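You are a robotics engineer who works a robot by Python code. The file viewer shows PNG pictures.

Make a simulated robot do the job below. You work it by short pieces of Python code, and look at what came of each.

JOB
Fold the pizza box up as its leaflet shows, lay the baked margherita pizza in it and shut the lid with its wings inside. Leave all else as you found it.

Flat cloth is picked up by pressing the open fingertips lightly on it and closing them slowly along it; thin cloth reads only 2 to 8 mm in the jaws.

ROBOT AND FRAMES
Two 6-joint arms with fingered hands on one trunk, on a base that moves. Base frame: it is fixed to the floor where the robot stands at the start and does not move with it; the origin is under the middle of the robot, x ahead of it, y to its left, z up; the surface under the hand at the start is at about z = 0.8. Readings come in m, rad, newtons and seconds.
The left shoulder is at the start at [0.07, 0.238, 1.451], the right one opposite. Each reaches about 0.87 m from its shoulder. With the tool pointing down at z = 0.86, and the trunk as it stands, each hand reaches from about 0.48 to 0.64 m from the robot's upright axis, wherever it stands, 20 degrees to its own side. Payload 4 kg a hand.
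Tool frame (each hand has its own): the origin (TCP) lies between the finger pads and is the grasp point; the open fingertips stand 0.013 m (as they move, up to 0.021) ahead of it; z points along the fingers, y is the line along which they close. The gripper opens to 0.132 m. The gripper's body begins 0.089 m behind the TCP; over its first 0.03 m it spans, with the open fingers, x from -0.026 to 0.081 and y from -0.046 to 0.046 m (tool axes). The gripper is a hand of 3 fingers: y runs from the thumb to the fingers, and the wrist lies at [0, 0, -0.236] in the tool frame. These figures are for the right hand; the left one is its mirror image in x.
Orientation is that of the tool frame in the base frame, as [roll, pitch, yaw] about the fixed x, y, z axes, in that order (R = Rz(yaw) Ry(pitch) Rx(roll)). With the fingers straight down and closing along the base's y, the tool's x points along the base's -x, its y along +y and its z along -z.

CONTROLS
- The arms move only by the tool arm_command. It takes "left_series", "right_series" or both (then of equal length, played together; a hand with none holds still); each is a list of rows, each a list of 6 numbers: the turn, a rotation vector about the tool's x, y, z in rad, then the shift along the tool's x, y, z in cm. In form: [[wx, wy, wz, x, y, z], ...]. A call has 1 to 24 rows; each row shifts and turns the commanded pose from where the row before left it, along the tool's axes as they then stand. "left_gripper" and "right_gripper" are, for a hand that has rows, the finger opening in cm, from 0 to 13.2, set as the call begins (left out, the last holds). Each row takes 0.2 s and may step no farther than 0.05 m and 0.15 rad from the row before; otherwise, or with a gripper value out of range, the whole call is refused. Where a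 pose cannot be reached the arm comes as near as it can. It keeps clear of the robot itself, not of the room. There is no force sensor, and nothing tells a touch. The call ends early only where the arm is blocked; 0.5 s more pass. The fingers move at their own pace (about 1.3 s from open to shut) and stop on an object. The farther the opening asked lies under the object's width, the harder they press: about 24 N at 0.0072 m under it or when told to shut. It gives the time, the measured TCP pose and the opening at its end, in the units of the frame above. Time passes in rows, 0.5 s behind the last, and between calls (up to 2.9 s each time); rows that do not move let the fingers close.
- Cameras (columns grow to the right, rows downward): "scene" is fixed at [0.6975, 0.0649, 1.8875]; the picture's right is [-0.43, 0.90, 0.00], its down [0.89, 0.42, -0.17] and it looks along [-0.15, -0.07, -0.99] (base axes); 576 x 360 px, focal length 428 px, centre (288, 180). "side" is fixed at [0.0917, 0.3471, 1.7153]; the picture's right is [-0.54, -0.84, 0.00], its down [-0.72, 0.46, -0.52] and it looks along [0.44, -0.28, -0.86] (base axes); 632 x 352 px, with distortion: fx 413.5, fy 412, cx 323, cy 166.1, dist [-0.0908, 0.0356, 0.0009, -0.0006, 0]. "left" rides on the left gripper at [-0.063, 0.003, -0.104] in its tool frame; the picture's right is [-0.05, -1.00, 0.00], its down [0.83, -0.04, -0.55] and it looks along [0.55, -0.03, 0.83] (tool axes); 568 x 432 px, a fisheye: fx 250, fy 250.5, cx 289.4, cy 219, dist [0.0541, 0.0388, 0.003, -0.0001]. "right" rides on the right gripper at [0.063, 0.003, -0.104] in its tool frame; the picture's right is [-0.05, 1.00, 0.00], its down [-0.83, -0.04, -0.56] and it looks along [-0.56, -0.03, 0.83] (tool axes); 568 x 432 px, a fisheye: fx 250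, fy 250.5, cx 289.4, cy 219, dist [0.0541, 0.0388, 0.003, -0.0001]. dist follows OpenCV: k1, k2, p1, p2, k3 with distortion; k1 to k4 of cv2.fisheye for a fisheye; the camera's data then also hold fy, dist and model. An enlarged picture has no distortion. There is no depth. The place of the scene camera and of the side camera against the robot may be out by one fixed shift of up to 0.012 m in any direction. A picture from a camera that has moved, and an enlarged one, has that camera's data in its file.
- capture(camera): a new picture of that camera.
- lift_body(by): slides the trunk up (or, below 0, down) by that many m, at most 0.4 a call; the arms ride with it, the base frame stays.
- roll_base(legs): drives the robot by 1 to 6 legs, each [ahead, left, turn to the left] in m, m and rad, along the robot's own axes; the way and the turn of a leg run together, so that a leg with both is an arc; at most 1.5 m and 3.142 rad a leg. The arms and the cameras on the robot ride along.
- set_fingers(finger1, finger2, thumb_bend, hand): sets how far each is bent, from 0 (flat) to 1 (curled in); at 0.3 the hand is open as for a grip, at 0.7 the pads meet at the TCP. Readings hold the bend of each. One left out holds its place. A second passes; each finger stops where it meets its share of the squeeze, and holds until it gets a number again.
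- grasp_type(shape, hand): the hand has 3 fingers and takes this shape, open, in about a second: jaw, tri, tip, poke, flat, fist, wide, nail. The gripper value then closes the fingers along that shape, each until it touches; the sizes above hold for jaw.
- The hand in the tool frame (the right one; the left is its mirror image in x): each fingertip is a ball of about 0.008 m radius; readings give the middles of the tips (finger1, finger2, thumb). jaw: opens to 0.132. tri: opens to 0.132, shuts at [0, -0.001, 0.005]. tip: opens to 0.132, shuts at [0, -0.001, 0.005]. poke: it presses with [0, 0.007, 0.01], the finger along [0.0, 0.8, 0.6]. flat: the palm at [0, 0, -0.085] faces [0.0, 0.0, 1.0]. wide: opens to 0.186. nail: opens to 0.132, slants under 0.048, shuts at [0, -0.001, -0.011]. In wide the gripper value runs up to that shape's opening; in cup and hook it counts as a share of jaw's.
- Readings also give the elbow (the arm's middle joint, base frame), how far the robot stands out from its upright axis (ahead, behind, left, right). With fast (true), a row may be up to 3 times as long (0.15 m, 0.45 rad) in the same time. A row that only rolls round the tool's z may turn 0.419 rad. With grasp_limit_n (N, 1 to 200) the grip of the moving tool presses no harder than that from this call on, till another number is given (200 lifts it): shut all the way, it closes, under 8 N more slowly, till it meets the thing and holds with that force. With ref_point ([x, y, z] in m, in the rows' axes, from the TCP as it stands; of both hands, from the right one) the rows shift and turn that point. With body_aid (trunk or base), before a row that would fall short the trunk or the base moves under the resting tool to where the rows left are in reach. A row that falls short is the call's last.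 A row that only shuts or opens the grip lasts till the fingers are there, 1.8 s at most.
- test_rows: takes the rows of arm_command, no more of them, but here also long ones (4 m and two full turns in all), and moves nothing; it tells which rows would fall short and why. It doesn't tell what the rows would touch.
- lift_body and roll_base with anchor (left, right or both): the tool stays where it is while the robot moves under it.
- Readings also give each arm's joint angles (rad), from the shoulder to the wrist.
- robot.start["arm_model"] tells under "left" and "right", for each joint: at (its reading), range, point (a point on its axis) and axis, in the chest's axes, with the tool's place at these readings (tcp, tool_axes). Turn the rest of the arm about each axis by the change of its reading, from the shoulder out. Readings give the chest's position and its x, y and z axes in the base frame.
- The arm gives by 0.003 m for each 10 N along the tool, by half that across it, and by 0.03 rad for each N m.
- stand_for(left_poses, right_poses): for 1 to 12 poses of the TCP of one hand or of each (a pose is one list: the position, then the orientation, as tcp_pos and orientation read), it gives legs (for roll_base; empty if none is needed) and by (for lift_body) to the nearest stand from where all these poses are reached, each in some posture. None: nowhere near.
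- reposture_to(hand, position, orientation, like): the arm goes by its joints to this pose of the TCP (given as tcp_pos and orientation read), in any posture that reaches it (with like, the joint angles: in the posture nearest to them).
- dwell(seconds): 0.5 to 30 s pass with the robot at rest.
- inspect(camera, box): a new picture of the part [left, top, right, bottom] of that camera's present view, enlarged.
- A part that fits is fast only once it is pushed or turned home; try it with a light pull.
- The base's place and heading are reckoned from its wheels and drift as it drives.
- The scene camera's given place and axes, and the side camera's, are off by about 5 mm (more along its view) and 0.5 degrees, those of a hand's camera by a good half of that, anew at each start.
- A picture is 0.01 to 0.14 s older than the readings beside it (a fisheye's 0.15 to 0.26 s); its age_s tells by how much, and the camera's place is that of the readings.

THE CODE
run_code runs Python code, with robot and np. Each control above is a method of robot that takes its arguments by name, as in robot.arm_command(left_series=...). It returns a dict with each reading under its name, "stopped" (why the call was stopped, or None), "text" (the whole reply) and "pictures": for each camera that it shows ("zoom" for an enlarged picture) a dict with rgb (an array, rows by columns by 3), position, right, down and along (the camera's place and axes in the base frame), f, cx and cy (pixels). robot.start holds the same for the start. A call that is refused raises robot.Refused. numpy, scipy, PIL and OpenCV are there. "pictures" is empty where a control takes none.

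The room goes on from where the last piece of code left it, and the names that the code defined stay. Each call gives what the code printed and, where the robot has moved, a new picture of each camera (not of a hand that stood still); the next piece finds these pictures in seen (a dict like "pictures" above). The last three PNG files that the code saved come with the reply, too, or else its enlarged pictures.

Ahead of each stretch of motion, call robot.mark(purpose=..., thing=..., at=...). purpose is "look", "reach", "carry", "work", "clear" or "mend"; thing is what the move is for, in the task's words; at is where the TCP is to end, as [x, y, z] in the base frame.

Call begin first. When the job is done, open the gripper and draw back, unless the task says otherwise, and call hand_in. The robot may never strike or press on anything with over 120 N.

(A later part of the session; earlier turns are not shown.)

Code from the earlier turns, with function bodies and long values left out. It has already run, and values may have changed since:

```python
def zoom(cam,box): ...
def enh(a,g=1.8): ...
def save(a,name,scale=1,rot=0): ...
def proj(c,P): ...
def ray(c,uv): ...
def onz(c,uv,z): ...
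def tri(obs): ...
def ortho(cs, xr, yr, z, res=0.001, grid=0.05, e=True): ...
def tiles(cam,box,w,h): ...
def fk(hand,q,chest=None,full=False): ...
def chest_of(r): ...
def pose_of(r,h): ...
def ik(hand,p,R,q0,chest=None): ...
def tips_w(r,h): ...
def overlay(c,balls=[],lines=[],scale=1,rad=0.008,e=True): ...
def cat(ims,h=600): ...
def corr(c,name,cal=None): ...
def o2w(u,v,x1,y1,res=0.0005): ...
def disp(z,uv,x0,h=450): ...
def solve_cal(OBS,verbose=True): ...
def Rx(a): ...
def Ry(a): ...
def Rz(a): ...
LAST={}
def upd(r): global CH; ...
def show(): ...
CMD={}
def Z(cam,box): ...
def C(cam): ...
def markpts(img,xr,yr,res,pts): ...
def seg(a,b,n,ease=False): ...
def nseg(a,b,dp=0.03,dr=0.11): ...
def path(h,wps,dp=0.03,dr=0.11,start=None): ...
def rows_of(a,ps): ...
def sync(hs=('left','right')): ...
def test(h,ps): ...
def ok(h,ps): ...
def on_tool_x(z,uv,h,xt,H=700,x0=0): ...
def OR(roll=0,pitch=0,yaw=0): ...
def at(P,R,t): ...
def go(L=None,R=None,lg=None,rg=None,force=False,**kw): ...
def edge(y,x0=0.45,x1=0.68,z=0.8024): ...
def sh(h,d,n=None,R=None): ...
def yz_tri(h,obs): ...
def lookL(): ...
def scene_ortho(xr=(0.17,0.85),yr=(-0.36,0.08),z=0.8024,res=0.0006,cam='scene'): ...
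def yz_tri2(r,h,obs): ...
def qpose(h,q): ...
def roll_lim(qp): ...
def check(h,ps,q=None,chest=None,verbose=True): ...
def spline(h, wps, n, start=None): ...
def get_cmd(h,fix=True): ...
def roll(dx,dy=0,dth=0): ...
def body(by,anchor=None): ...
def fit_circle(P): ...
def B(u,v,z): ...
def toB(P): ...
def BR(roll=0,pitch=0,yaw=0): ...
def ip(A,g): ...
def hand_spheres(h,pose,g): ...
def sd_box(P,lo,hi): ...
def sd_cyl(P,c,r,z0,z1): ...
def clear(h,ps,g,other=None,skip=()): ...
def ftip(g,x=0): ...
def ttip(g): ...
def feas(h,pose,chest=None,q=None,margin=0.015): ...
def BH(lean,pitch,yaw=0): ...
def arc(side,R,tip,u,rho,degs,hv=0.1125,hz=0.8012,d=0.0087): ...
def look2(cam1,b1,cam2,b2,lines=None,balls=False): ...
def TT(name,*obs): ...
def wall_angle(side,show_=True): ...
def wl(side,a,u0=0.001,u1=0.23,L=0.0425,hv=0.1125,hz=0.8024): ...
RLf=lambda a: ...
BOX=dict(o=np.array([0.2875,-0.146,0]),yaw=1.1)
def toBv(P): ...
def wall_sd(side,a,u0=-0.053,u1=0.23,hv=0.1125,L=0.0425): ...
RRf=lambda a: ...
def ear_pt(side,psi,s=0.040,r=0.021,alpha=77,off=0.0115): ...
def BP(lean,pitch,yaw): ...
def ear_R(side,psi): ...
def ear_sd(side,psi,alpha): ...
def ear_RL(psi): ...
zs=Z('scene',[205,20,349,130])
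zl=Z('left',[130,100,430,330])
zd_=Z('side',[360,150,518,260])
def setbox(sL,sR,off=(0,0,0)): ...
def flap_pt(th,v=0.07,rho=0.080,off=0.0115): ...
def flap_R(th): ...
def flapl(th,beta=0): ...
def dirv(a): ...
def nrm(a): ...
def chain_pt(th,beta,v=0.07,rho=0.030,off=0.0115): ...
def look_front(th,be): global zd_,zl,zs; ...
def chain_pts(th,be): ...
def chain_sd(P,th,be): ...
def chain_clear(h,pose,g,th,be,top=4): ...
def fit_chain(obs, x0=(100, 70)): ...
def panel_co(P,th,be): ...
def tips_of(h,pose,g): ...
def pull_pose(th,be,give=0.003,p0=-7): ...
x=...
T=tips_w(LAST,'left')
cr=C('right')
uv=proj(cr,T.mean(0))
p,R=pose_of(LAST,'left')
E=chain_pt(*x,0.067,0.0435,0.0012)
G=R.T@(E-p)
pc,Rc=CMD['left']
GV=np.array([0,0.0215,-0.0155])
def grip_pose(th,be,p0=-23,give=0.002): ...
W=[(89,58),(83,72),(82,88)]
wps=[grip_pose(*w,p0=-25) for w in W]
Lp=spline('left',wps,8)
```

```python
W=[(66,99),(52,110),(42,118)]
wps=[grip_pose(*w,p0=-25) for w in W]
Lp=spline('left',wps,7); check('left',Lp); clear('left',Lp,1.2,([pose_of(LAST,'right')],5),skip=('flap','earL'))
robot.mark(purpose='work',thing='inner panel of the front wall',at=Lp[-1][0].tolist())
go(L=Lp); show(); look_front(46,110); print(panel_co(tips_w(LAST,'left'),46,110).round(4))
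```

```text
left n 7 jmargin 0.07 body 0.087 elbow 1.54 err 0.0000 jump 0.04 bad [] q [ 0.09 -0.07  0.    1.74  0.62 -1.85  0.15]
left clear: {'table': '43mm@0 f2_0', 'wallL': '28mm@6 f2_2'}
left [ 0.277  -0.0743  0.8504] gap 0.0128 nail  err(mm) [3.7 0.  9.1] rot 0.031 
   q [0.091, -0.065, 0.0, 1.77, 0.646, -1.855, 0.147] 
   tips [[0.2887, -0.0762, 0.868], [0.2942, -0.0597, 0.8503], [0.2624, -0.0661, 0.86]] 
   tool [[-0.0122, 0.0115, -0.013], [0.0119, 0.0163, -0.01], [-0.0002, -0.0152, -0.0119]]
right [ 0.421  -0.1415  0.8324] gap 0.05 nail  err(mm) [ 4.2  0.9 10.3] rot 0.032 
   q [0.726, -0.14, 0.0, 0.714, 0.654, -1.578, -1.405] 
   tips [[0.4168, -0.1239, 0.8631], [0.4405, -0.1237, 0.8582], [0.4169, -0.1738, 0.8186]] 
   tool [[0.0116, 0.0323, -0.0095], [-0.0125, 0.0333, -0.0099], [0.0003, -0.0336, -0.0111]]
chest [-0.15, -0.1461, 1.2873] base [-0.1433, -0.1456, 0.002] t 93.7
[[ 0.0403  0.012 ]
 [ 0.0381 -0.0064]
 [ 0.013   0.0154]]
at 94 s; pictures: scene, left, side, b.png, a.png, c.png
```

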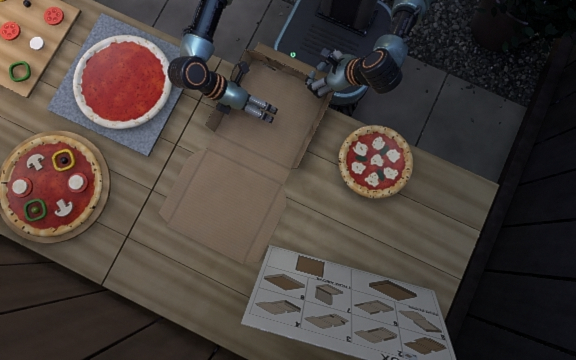

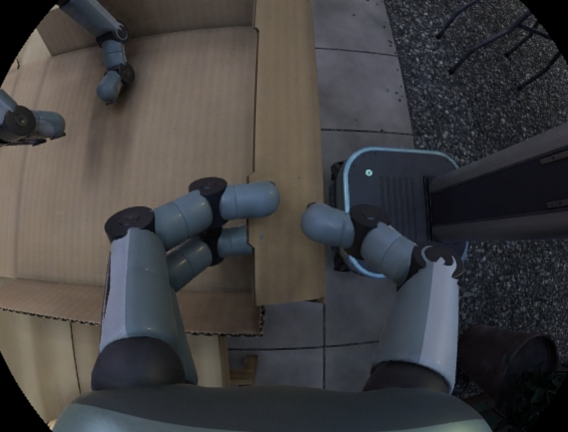

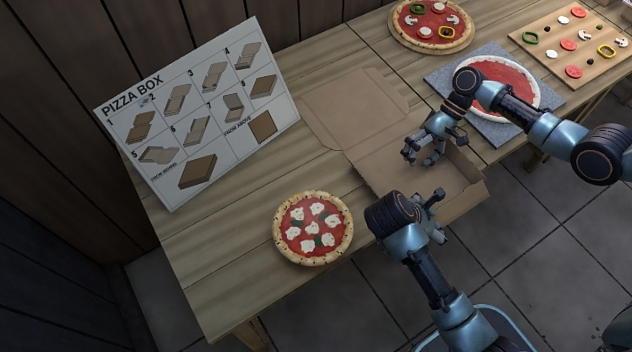

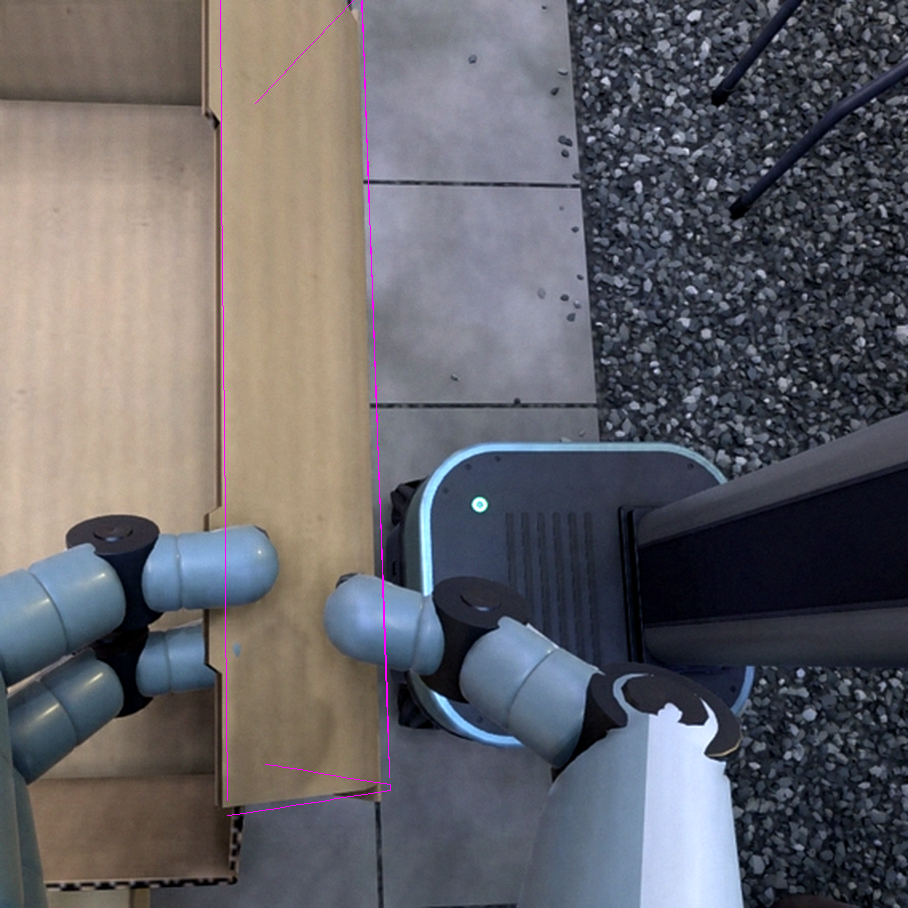

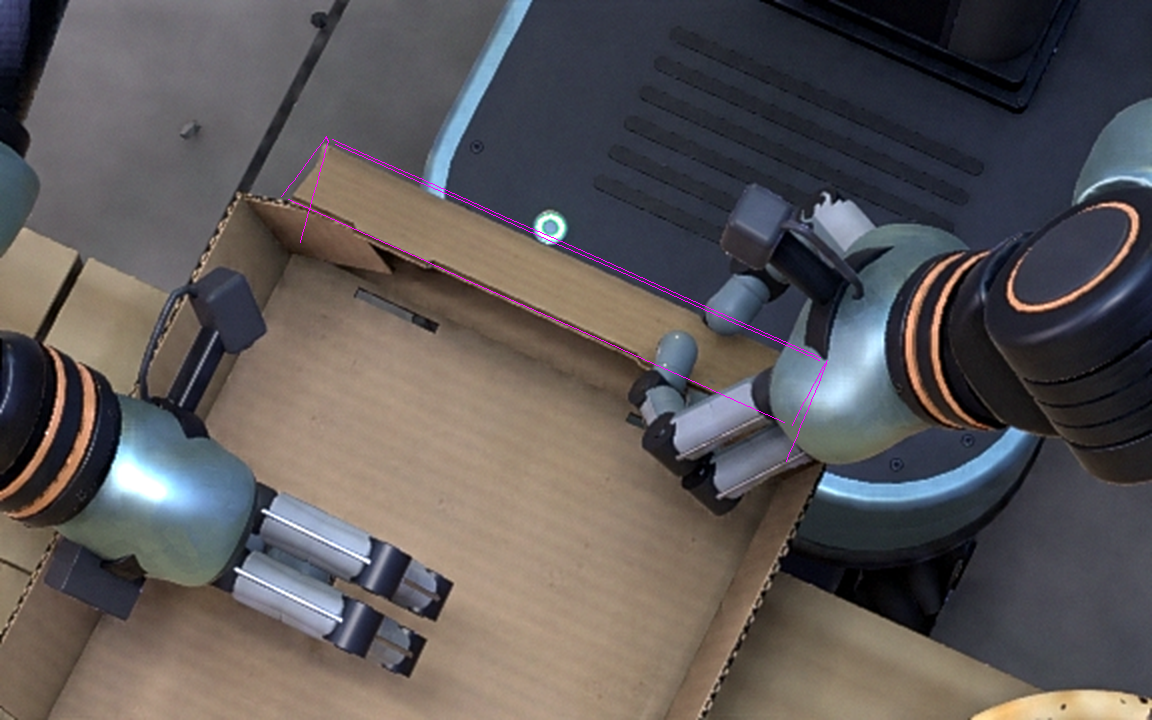

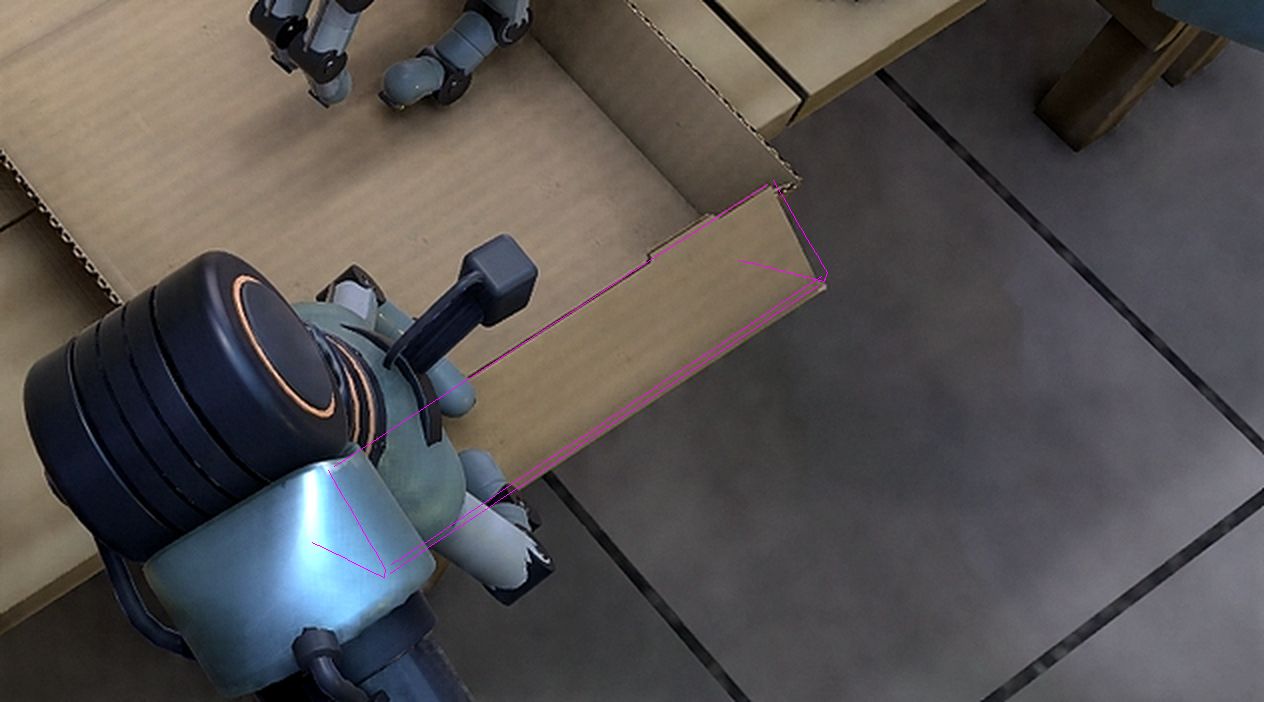

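```python
G38=3.8
F2=ftip(G38,0.012)
def fpose(u,z,pitch,v=0.062,g=G38,lean=-36): return at(B(u,v,0.8024+z),BH(lean,pitch,-92),ftip(g,0.012))
print(toBv(tips_of('left',CMD['left'],G38)).round(4))
wps=[fpose(0.021,0.058,2,0.072),fpose(0.020,0.085,12,0.070),fpose(0.006,0.104,20,0.066),fpose(-0.024,0.100,26)]
Lp=spline('left',wps,8); check('left',Lp); clear('left',Lp,G38,([pose_of(LAST,'right')],5),skip=('flap','earL'))
for p in Lp: chain_clear('left',p,G38,61,58,top=2)
robot.mark(purpose='reach',thing='inner panel of the front wall',at=Lp[-1][0].tolist())
go(L=Lp,lg=G38); show(); look_front(61,58)
```

```text
[[ 0.0143  0.0541  0.8556]
 [ 0.0147  0.0729  0.8408]
 [-0.0411  0.0673  0.8516]]
left n 8 jmargin 0.13 body -0.110 elbow 1.80 err 0.0000 jump 0.12 bad [4, 5, 6, 7] q [-0.31 -0.27  0.    2.24  0.42 -1.57 -0.23]
left clear: {'table': '50mm@0 f2_0', 'wallL': '37mm@0 f2_1'}
th 61 be 58: ['th_0#0/I 7.4', 'th_0#1/I 13.6']
th 61 be 58: ['th_0#0/I 10.3', 'f1_0#0/I 12.9']
th 61 be 58: ['f1_0#0/I 11.7', 'th_0#0/I 13.9']
th 61 be 58: ['f2_0#0/I 13.2', 'f1_0#0/I 14.9']
th 61 be 58: ['f2_0#0/I 14.0', 'f2_0#1/I 20.3']
th 61 be 58: ['f2_0#0/I 15.5', 'f2_0#1/I 21.7']
th 61 be 58: ['f2_0#0/I 14.2', 'f2_0#1/I 19.1']
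th 61 be 58: ['f2_0#0/I 19.9', 'f2_0#1/I 20.5']
Traceback (most recent call last):
  File "code78", line 9, in <module>
    go(L=Lp,lg=G38); show(); look_front(61,58)
    ~~^^^^^^^^^^^^^
  File "code19", line 17, in go
    if 'every row is in reach' not in t: raise Exception(t['text'])
                                         ^^^^^^^^^^^^^^^^^^^^^^^^^^
Exception: left hand would fall short: row 6, 7, 8 (row 6: the arm would meet the robot's body; short by 0.008 m and 0.052 rad; the last pose is in reach with the trunk moved by 0.15 m; with body_aid the robot looks for a place from which the rows are in reach)
left fingertips at the last pose, as now bent (base frame): [[0.241, -0.088, 0.909], [0.253, -0.07, 0.897], [0.221, -0.078, 0.89]]
at 94 s; pictures: scene, side
```

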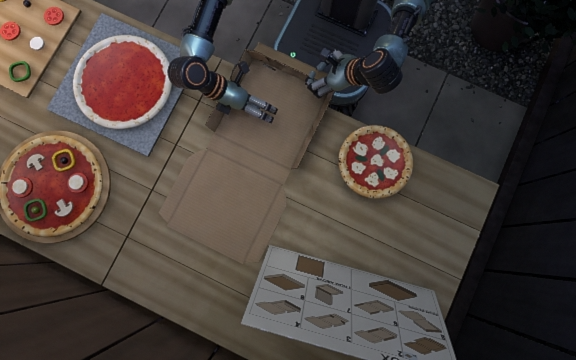

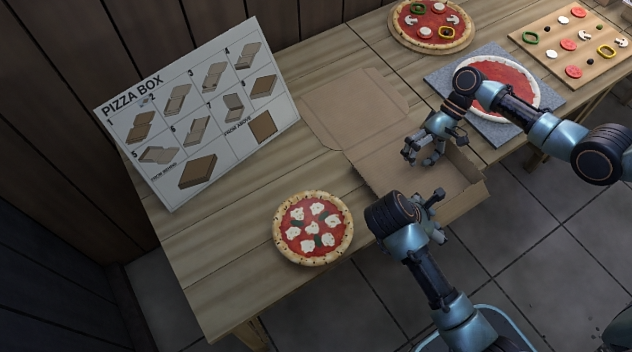

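```python
wps=[fpose(0.021,0.058,2,0.073,lean=-38),fpose(0.020,0.085,10,0.074,lean=-39),fpose(0.006,0.103,17,0.076,lean=-41),fpose(-0.022,0.099,22,0.076,lean=-42)]
Lp=spline('left',wps,8); q,okk=check('left',Lp); clear('left',Lp,G38,([pose_of(LAST,'right')],5),skip=('flap','earL'))
if okk:
    robot.mark(purpose='reach',thing='inner panel of the front wall',at=Lp[-1][0].tolist())
    go(L=Lp,lg=G38); show(); look_front(61,58)
```

```text
left n 8 jmargin 0.18 body 0.076 elbow 1.79 err 0.0000 jump 0.10 bad [] q [-0.25 -0.04  0.    2.18  0.7  -1.57 -0.06]
left clear: {'table': '49mm@0 f2_0', 'wallL': '36mm@0 f2_1'}
left [ 0.2396 -0.0716  0.8908] gap 0.0386 nail  err(mm) [0.4 0.7 0.1] rot 0.005 
   q [-0.265, -0.049, 0.0, 2.19, 0.691, -1.562, -0.073] 
   tips [[0.2587, -0.0734, 0.9167], [0.2639, -0.0561, 0.9014], [0.2105, -0.0629, 0.8877]] 
   tool [[-0.0117, 0.0279, -0.0111], [0.0119, 0.0262, -0.0107], [0.0002, -0.0281, -0.012]]
right [ 0.4224 -0.1419  0.8333] gap 0.05 nail  err(mm) [ 5.6  0.5 11.2] rot 0.035 
   q [0.728, -0.141, 0.0, 0.716, 0.651, -1.58, -1.403] 
   tips [[0.4182, -0.1242, 0.8639], [0.4418, -0.124, 0.8591], [0.4192, -0.1745, 0.8187]] 
   tool [[0.0116, 0.0323, -0.0095], [-0.0125, 0.0333, -0.0099], [-0.0007, -0.0342, -0.0108]]
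chest [-0.1497, -0.1457, 1.2884] base [-0.1433, -0.1455, 0.004] t 96.4
at 96 s; pictures: scene, left, side, b.png, a.png, c.png
```

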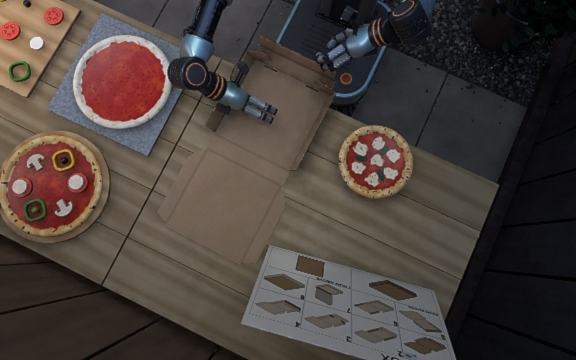

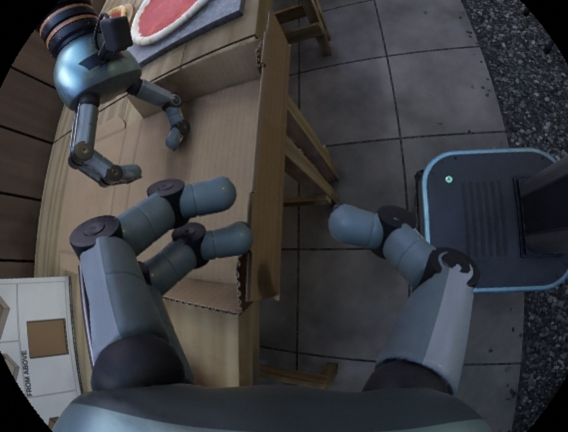

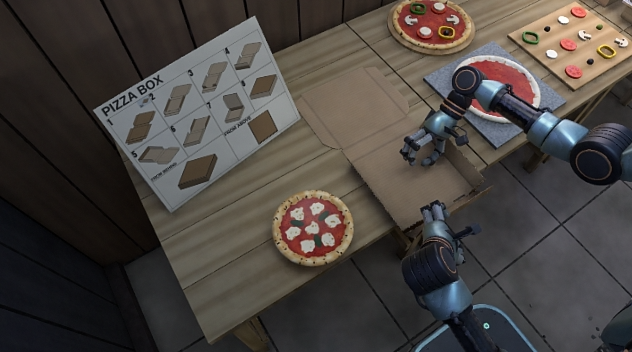

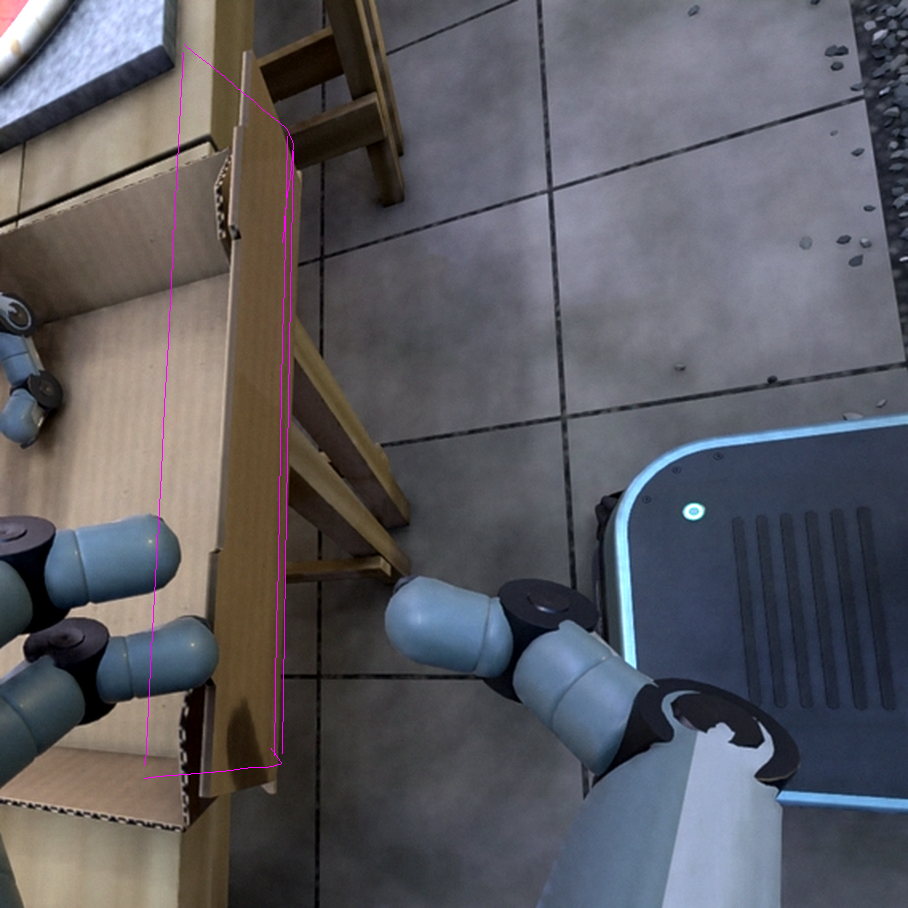

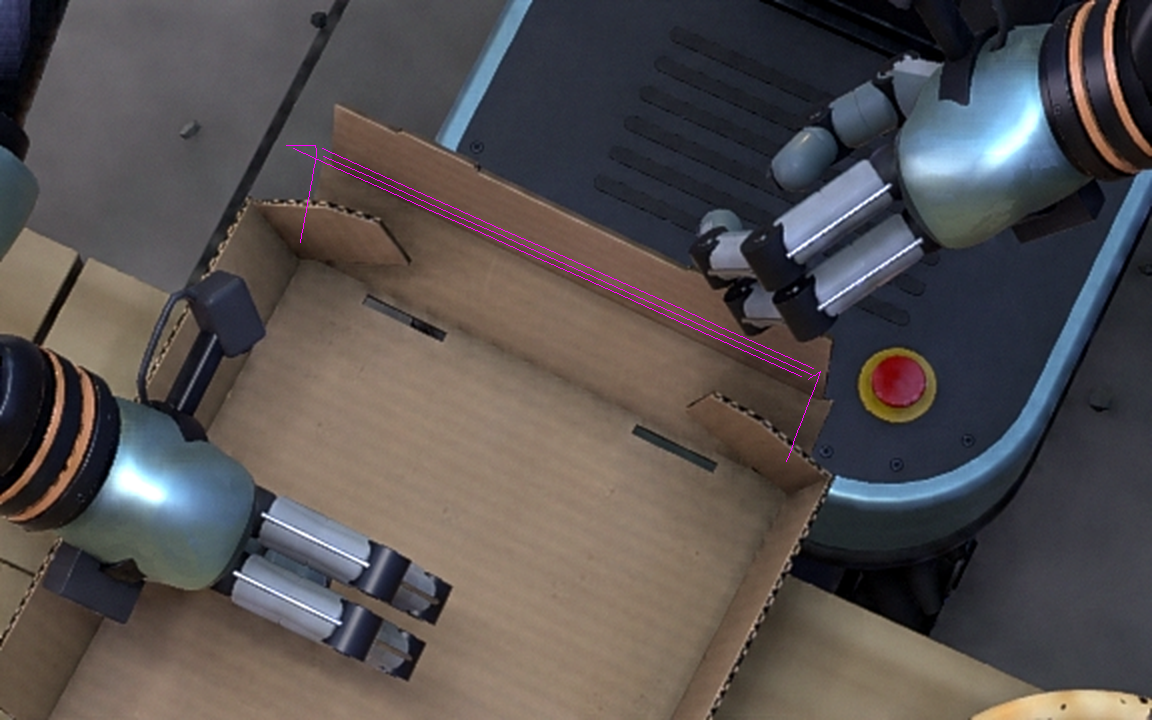

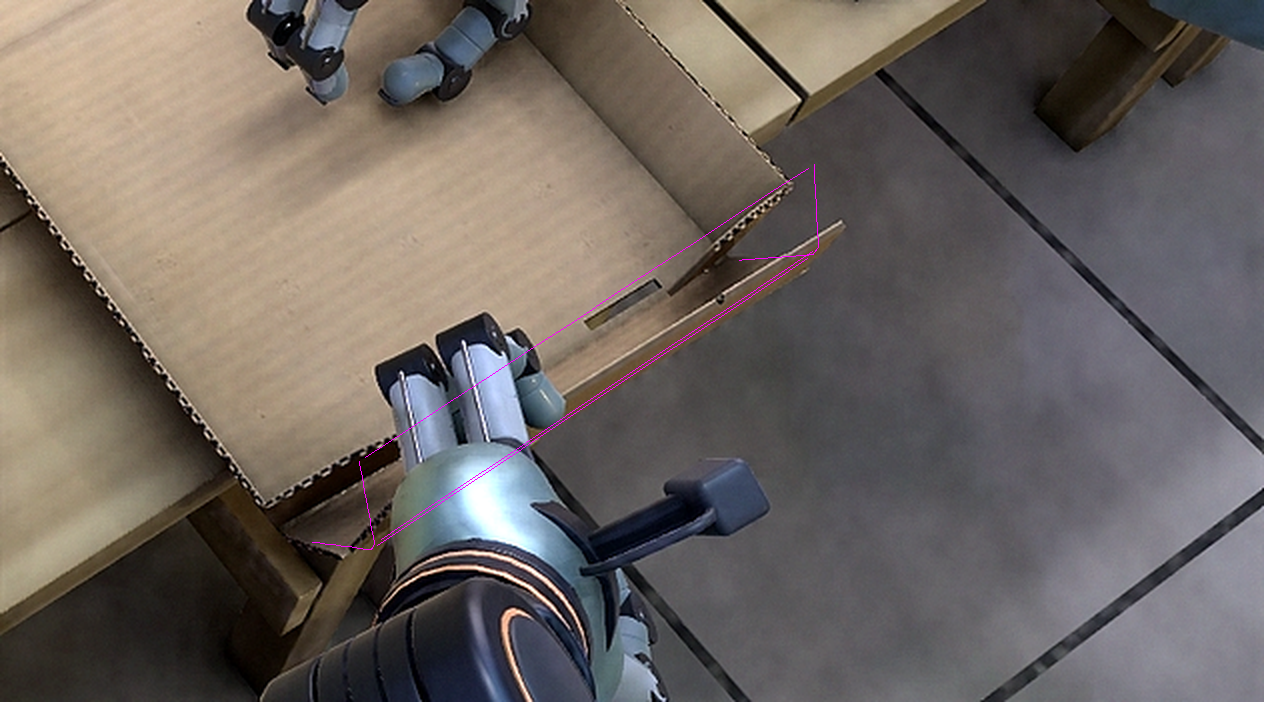

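```python
sR_=onz(zs,np.array([404.5,318.8])/2,0.8024); sL_=onz(zs,np.array([674.5,448])/2,0.8024); sR2=onz(zd_,np.array([623,304.5])/2,0.8024)
print(sR_,sL_,sR2); print(toB(sR_),toB(sL_))
d=sL_-sR_; yaw=np.degrees(np.arctan2(-d[0],d[1])); print(yaw,np.linalg.norm(d))
BOX['yaw']=yaw; BOX['o']=(sL_+sR_)/2*[1,1,0]-Rz(yaw)@np.array([0.0063,0,0]); print(BOX)
x=fit_chain([(zl,np.array([207,760])/1.6,3),(zl,np.array([228,400])/1.6,3),(zl,np.array([278,760])/1.6,1),
 (zs,np.array([560,210])/2,3),(zs,np.array([450,222])/2,1),(zd_,np.array([620,363])/2,3)],(60,34))
look_front(*x)
```

```text
[ 0.299  -0.1897  0.8024] [ 0.3012 -0.0663  0.8024] [ 0.2982 -0.19    0.8024]
[ 0.0114 -0.0569  0.8024] [0.0143 0.0665 0.8024]
-1.0140062153240321 0.12343781513460263
{'o': array([ 0.2938, -0.1279,  0.    ]), 'yaw': np.float64(-1.0140062153240321)}
theta,beta [53. 36.] res mm [-0.1 -0.1  0.8 -0.6 -2.1  0.7]
at 96 s; pictures: b.png, a.png, c.png
```

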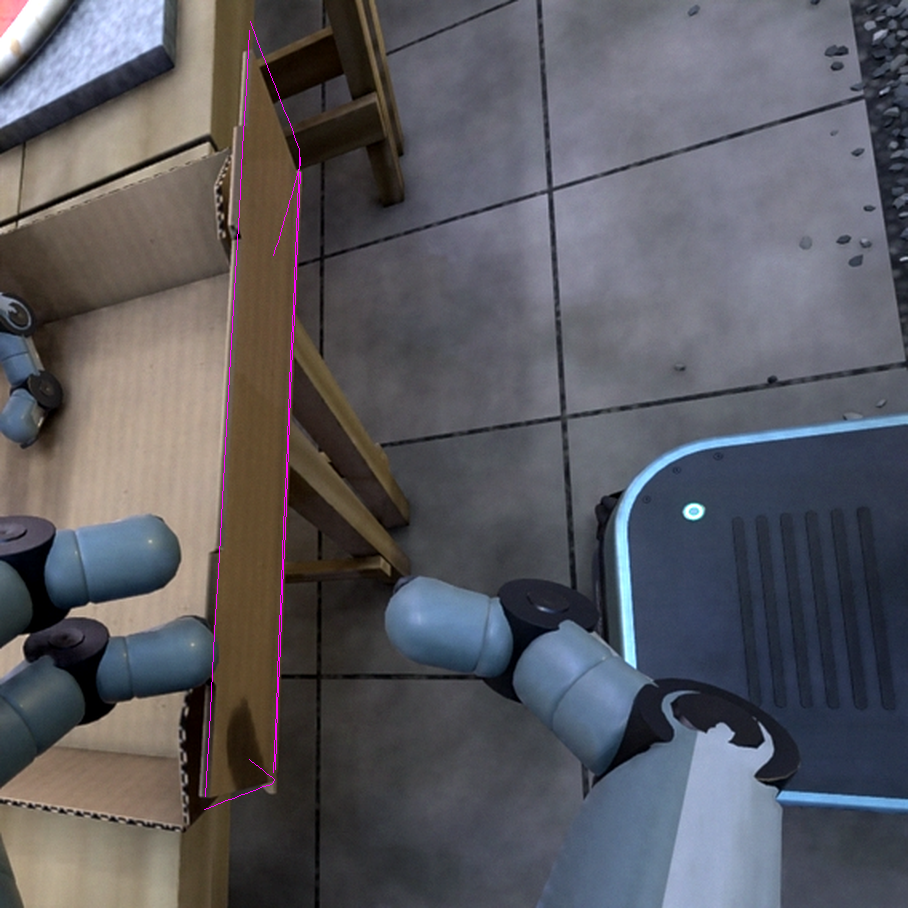

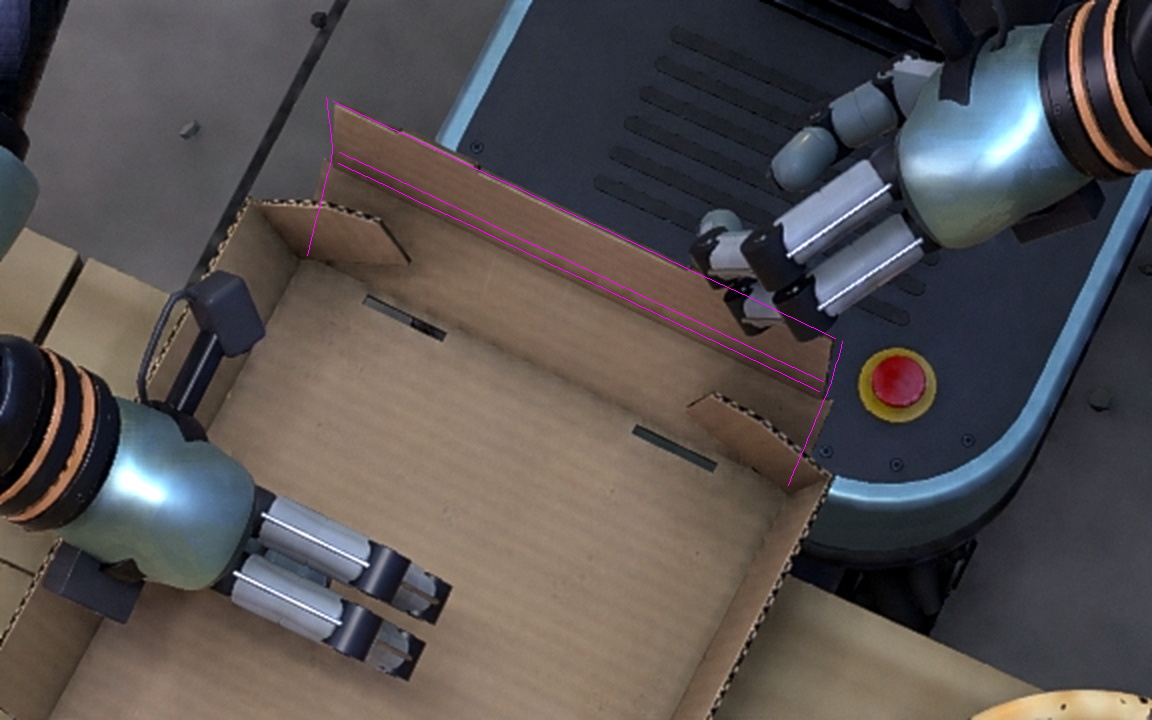

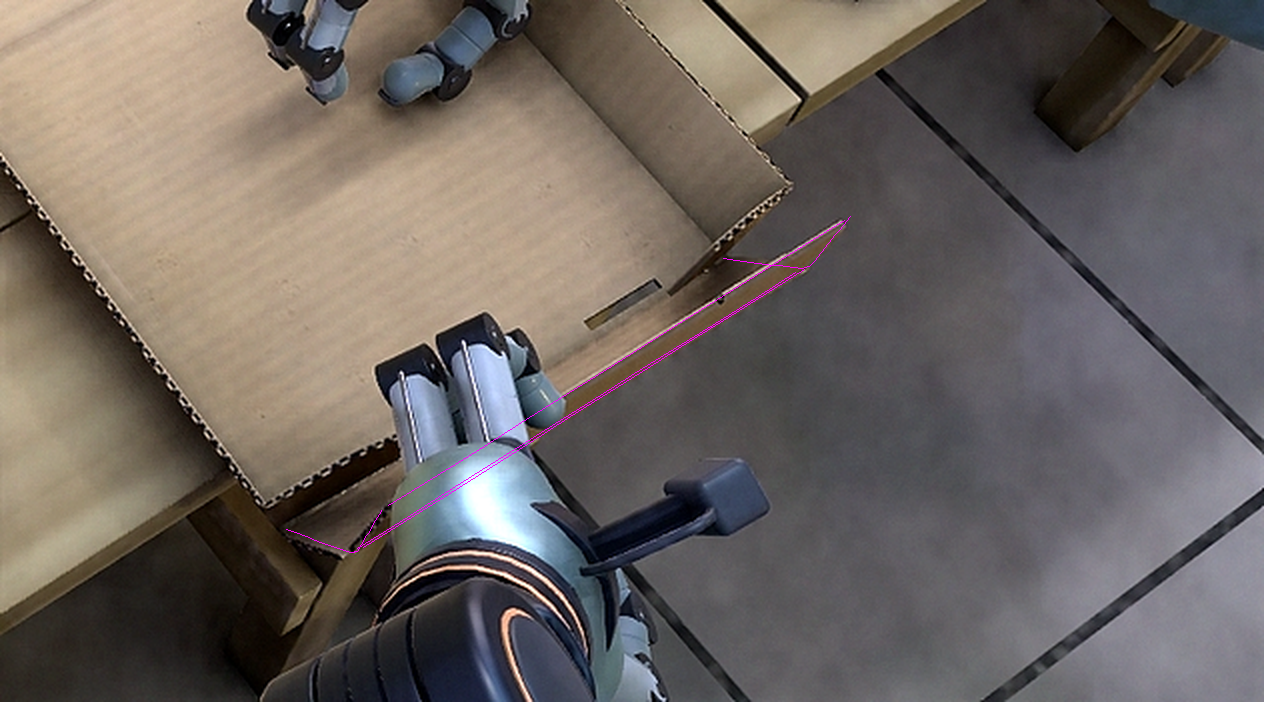

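```python
def cpose(th,be,pitch,v,lean,g=G38,rho=0.033,off=0.0105): return at(chain_pt(th,be,v,rho,off),BH(lean,pitch,-91),ftip(g,0.012))
pre=[fpose(-0.050,0.092,22,0.076,lean=-42),fpose(-0.056,0.074,23,0.076,lean=-42)]
S=[(62,46,23,0.074,-42),(74,60,24,0.070,-41),(83,76,24,0.066,-39),(87,92,22,0.062,-37),(88,108,17,0.058,-35),(89,122,12,0.056,-34)]
wps=[cpose(*s) for s in S]
for w in pre: chain_clear('left',w,G38,53,36,top=3)
for w,s in zip(wps,S): chain_clear('left',w,G38,s[0],s[1],top=6); print('   thumb',toBv(tips_of('left',w,G38))[2].round(4)-[0,0,0.8024])
Lp=spline('left',pre,3)+spline('left',wps,14,start=pre[-1]); check('left',Lp); clear('left',Lp,G38,([pose_of(LAST,'right')],5),skip=('flap','earL'))
```

```text
th 53 be 36: ['f2_0#1/I 11.8', 'f2_0#2/I 12.3', 'f2_0#0/I 13.3']
th 53 be 36: ['f2_1#0/I 3.5', 'f2_0#2/I 7.0', 'f2_1#1/I 7.8']
th 62 be 46: ['f2_0#2/I -3.6', 'f2_0#1/I -2.0', 'f2_1#0/I 0.3', 'f2_0#0/I 1.3', 'f2_1#1/I 8.7', 'f1_0#1/I 11.5']
   thumb [-0.0762  0.0666  0.0661]
th 74 be 60: ['f2_0#1/I 1.0', 'f2_0#0/I 1.3', 'f2_0#2/I 2.3', 'f2_1#0/I 6.3', 'f2_1#1/I 14.8', 'f1_0#0/I 16.1']
   thumb [-0.0501  0.0625  0.0648]
th 83 be 76: ['f2_0#0/I 1.3', 'f2_0#1/I 3.9', 'f2_0#2/I 7.2', 'f2_1#0/I 11.9', 'th_0#0/O 15.3', 'f1_0#0/I 16.4']
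   thumb [-0.0297  0.0582  0.0558]
th 87 be 92: ['f2_0#0/I 1.3', 'f2_0#1/I 5.7', 'th_0#0/O 6.6', 'f2_0#2/I 10.3', 'th_0#1/B 12.9', 'f1_0#0/I 14.6']
   thumb [-0.0202  0.0539  0.0465]
th 88 be 108: ['f2_0#0/I 1.3', 'th_0#0/O 5.3', 'f2_0#1/I 6.6', 'th_0#1/O 11.5', 'f2_0#2/I 12.1', 'f1_0#0/I 12.6']
   thumb [-0.0179  0.0497  0.0403]
th 89 be 122: ['f2_0#0/I 1.3', 'th_0#0/O 6.4', 'f2_0#1/I 7.2', 'f1_0#0/I 10.8', 'th_0#1/O 12.5', 'f2_0#2/I 13.2']
   thumb [-0.0182  0.0475  0.0354]
left n 17 jmargin 0.23 body -0.013 elbow 1.80 err 0.0000 jump 0.05 bad [14, 15, 16] q [ 0.03 -0.17  0.    1.8   0.43 -1.64 -0.04]
left clear: {'table': '34mm@16 f2_0', 'wallL': '46mm@16 block'}
at 96 s; pictures: none, as the robot has not moved
```

```python
S=[(62,46,23,0.074,-42),(74,60,24,0.070,-41),(82,77,24,0.066,-40),(86,94,22,0.063,-39),(88,110,17,0.060,-38)]
wps=[cpose(*s) for s in S]
La=spline('left',pre,3); Lp=La+spline('left',wps,12,start=pre[-1]); q,okk=check('left',Lp)
if okk:
    robot.mark(purpose='work',thing='inner panel of the front wall',at=Lp[-1][0].tolist())
    go(L=Lp); show(); look_front(90,100); print(panel_co(tips_w(LAST,'left'),90,100).round(4))
```

```text
left n 15 jmargin 0.29 body 0.047 elbow 1.84 err 0.0000 jump 0.05 bad [] q [-0.02 -0.11  0.    1.84  0.56 -1.57 -0.08]
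left [ 0.3096 -0.0832  0.852 ] gap 0.038 nail  err(mm) [ 3.4  0.3 10.3] rot 0.033 
   q [-0.033, -0.122, 0.0, 1.885, 0.545, -1.567, -0.089] 
   tips [[0.3293, -0.0865, 0.8756], [0.3323, -0.0651, 0.864], [0.2802, -0.0749, 0.8515]] 
   tool [[-0.0116, 0.0265, -0.0108], [0.0126, 0.0249, -0.0145], [0.0002, -0.0281, -0.012]]
right [ 0.4218 -0.1441  0.8342] gap 0.0501 nail  err(mm) [ 5.  -1.7 12.1] rot 0.032 
   q [0.731, -0.138, 0.0, 0.705, 0.654, -1.574, -1.419] 
   tips [[0.4172, -0.1266, 0.8649], [0.4409, -0.1262, 0.8602], [0.4189, -0.176, 0.82]] 
   tool [[0.0116, 0.0323, -0.0095], [-0.0125, 0.0333, -0.0099], [-0.0006, -0.0333, -0.0108]]
chest [-0.1512, -0.1463, 1.2883] base [-0.1433, -0.1456, 0.002] t 99.9
[[ 0.0255  0.0292]
 [ 0.0302  0.0182]
 [-0.0188 -0.0031]]
at 100 s; pictures: scene, left, side, b.png, a.png, c.png
```

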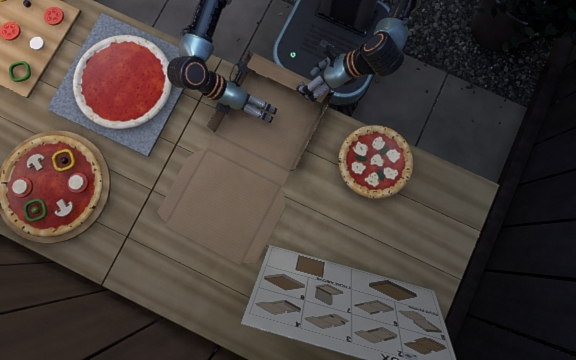

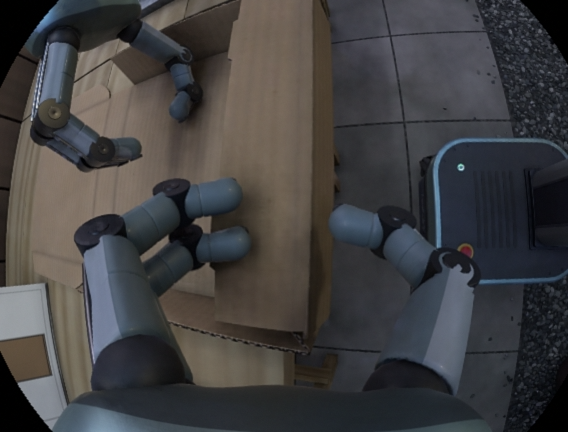

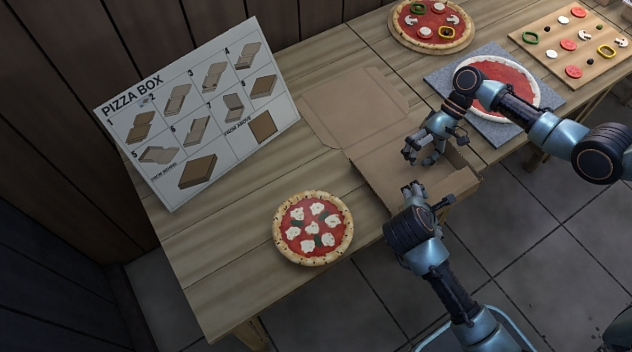

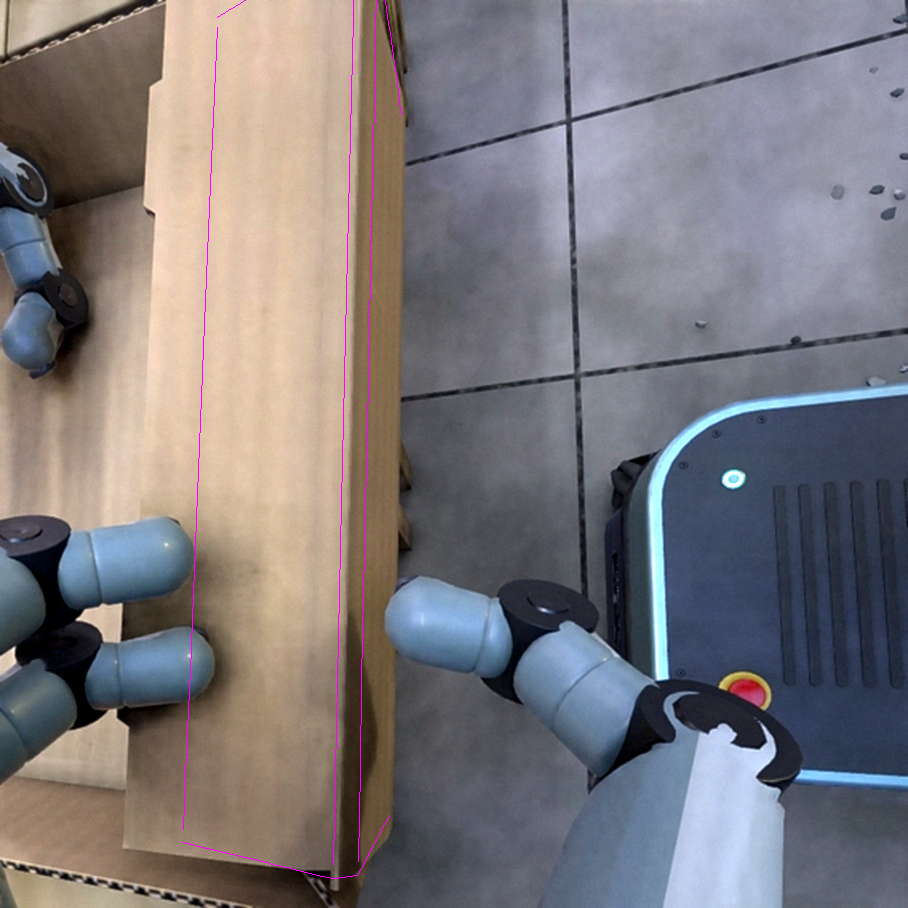

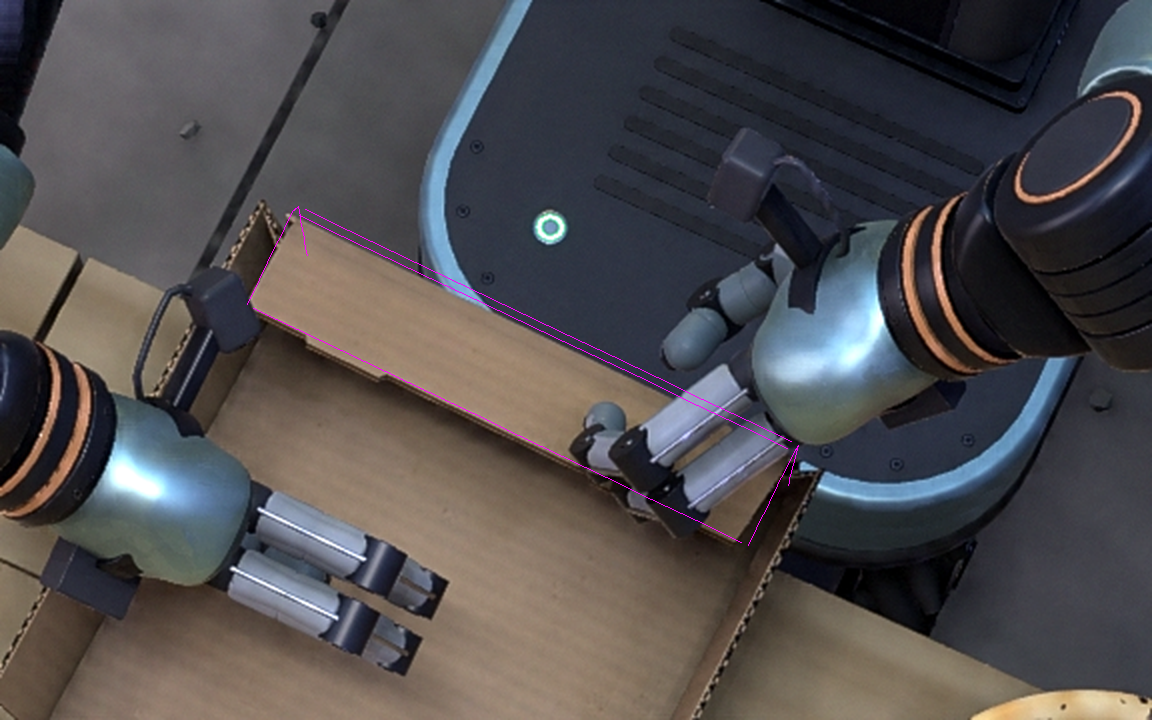

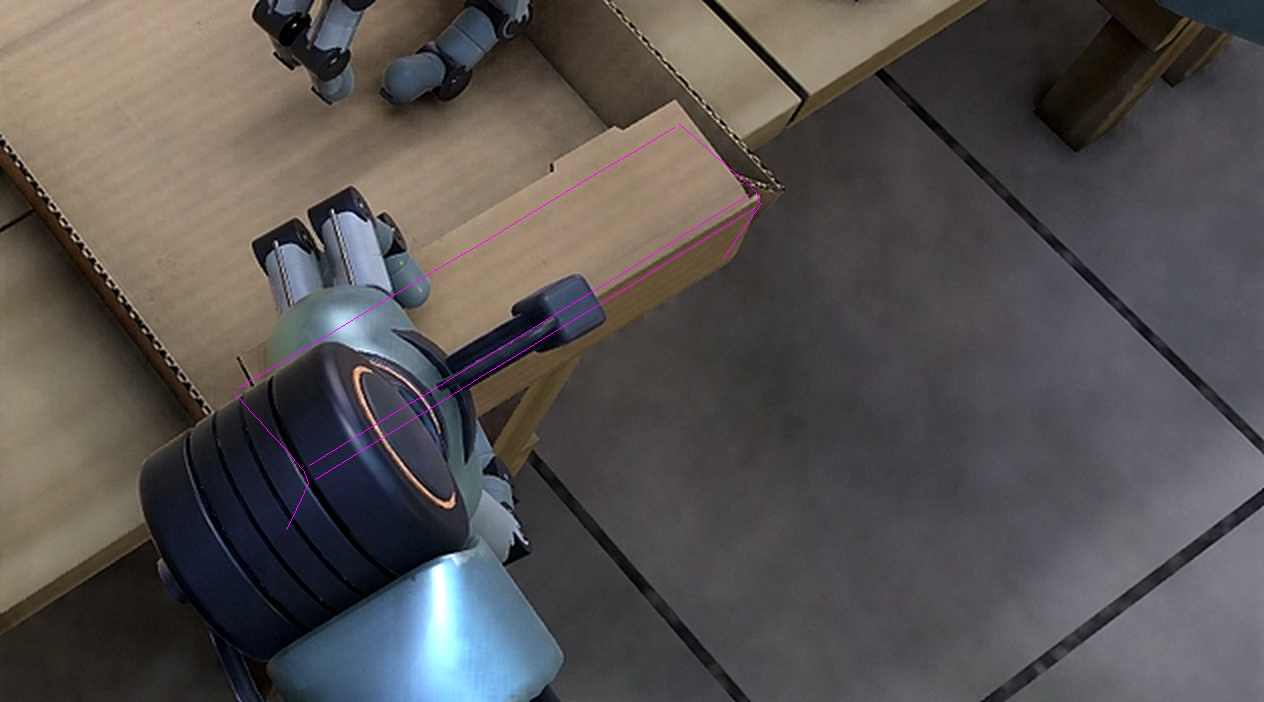

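```python
S=[(88,68,22,0.060,-38),(78,74,23,0.062,-39),(71,84,23,0.062,-40),(71,98,21,0.062,-40),(73,112,18,0.061,-39)]
wps=[cpose(*s,rho=0.032) for s in S]
for w,s in zip(wps,S): chain_clear('left',w,G38,s[0],s[1],top=4)
Lp=spline('left',wps,11); q,okk=check('left',Lp)
if okk:
    robot.mark(purpose='work',thing='inner panel of the front wall',at=Lp[-1][0].tolist())
    go(L=Lp); show(); look_front(80,100); print(panel_co(tips_w(LAST,'left'),80,100).round(4))
```

```text
th 88 be 68: ['f2_0#0/I 1.3', 'f2_0#1/I 3.4', 'f2_0#2/I 6.1', 'f2_1#0/I 10.4']
th 78 be 74: ['f2_0#0/I 1.3', 'f2_0#1/I 3.0', 'f2_0#2/I 5.5', 'f2_1#0/I 9.7']
th 71 be 84: ['f2_0#0/I 1.3', 'f2_0#1/I 3.3', 'f2_0#2/I 6.0', 'f2_1#0/I 10.3']
th 71 be 98: ['f2_0#0/I 1.3', 'f2_0#1/I 4.6', 'f2_0#2/I 8.2', 'f2_1#0/I 12.8']
th 73 be 112: ['f2_0#0/I 1.3', 'f2_0#1/I 5.8', 'th_0#0/O 8.0', 'f2_0#2/I 10.4']
left n 11 jmargin 0.28 body 0.033 elbow 1.87 err 0.0000 jump 0.03 bad [] q [-0.06 -0.1   0.    1.9   0.59 -1.57 -0.09]
left [ 0.2937 -0.082   0.8525] gap 0.039 nail  err(mm) [1.8 0.3 4. ] rot 0.015 
   q [-0.08, -0.108, 0.0, 1.93, 0.585, -1.566, -0.093] 
   tips [[0.3134, -0.0849, 0.8761], [0.3191, -0.0657, 0.8635], [0.2644, -0.0735, 0.8518]] 
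   tool [[-0.0116, 0.0265, -0.0108], [0.012, 0.0272, -0.0122], [0.0002, -0.0281, -0.012]]
right [ 0.4223 -0.1437  0.8342] gap 0.0501 nail  err(mm) [ 5.5 -1.3 12.1] rot 0.032 
   q [0.728, -0.14, 0.0, 0.714, 0.653, -1.578, -1.408] 
   tips [[0.4179, -0.1261, 0.8648], [0.4416, -0.1258, 0.8601], [0.4193, -0.1756, 0.8201]] 
   tool [[0.0116, 0.0323, -0.0095], [-0.0125, 0.0333, -0.0099], [-0.0006, -0.0333, -0.0108]]
chest [-0.1507, -0.1446, 1.2883] base [-0.1432, -0.1456, 0.002] t 102.6
[[ 0.0228  0.0248]
 [ 0.0282  0.0121]
 [-0.0264  0.0005]]
at 103 s; pictures: scene, left, side, b.png, a.png, c.png
```

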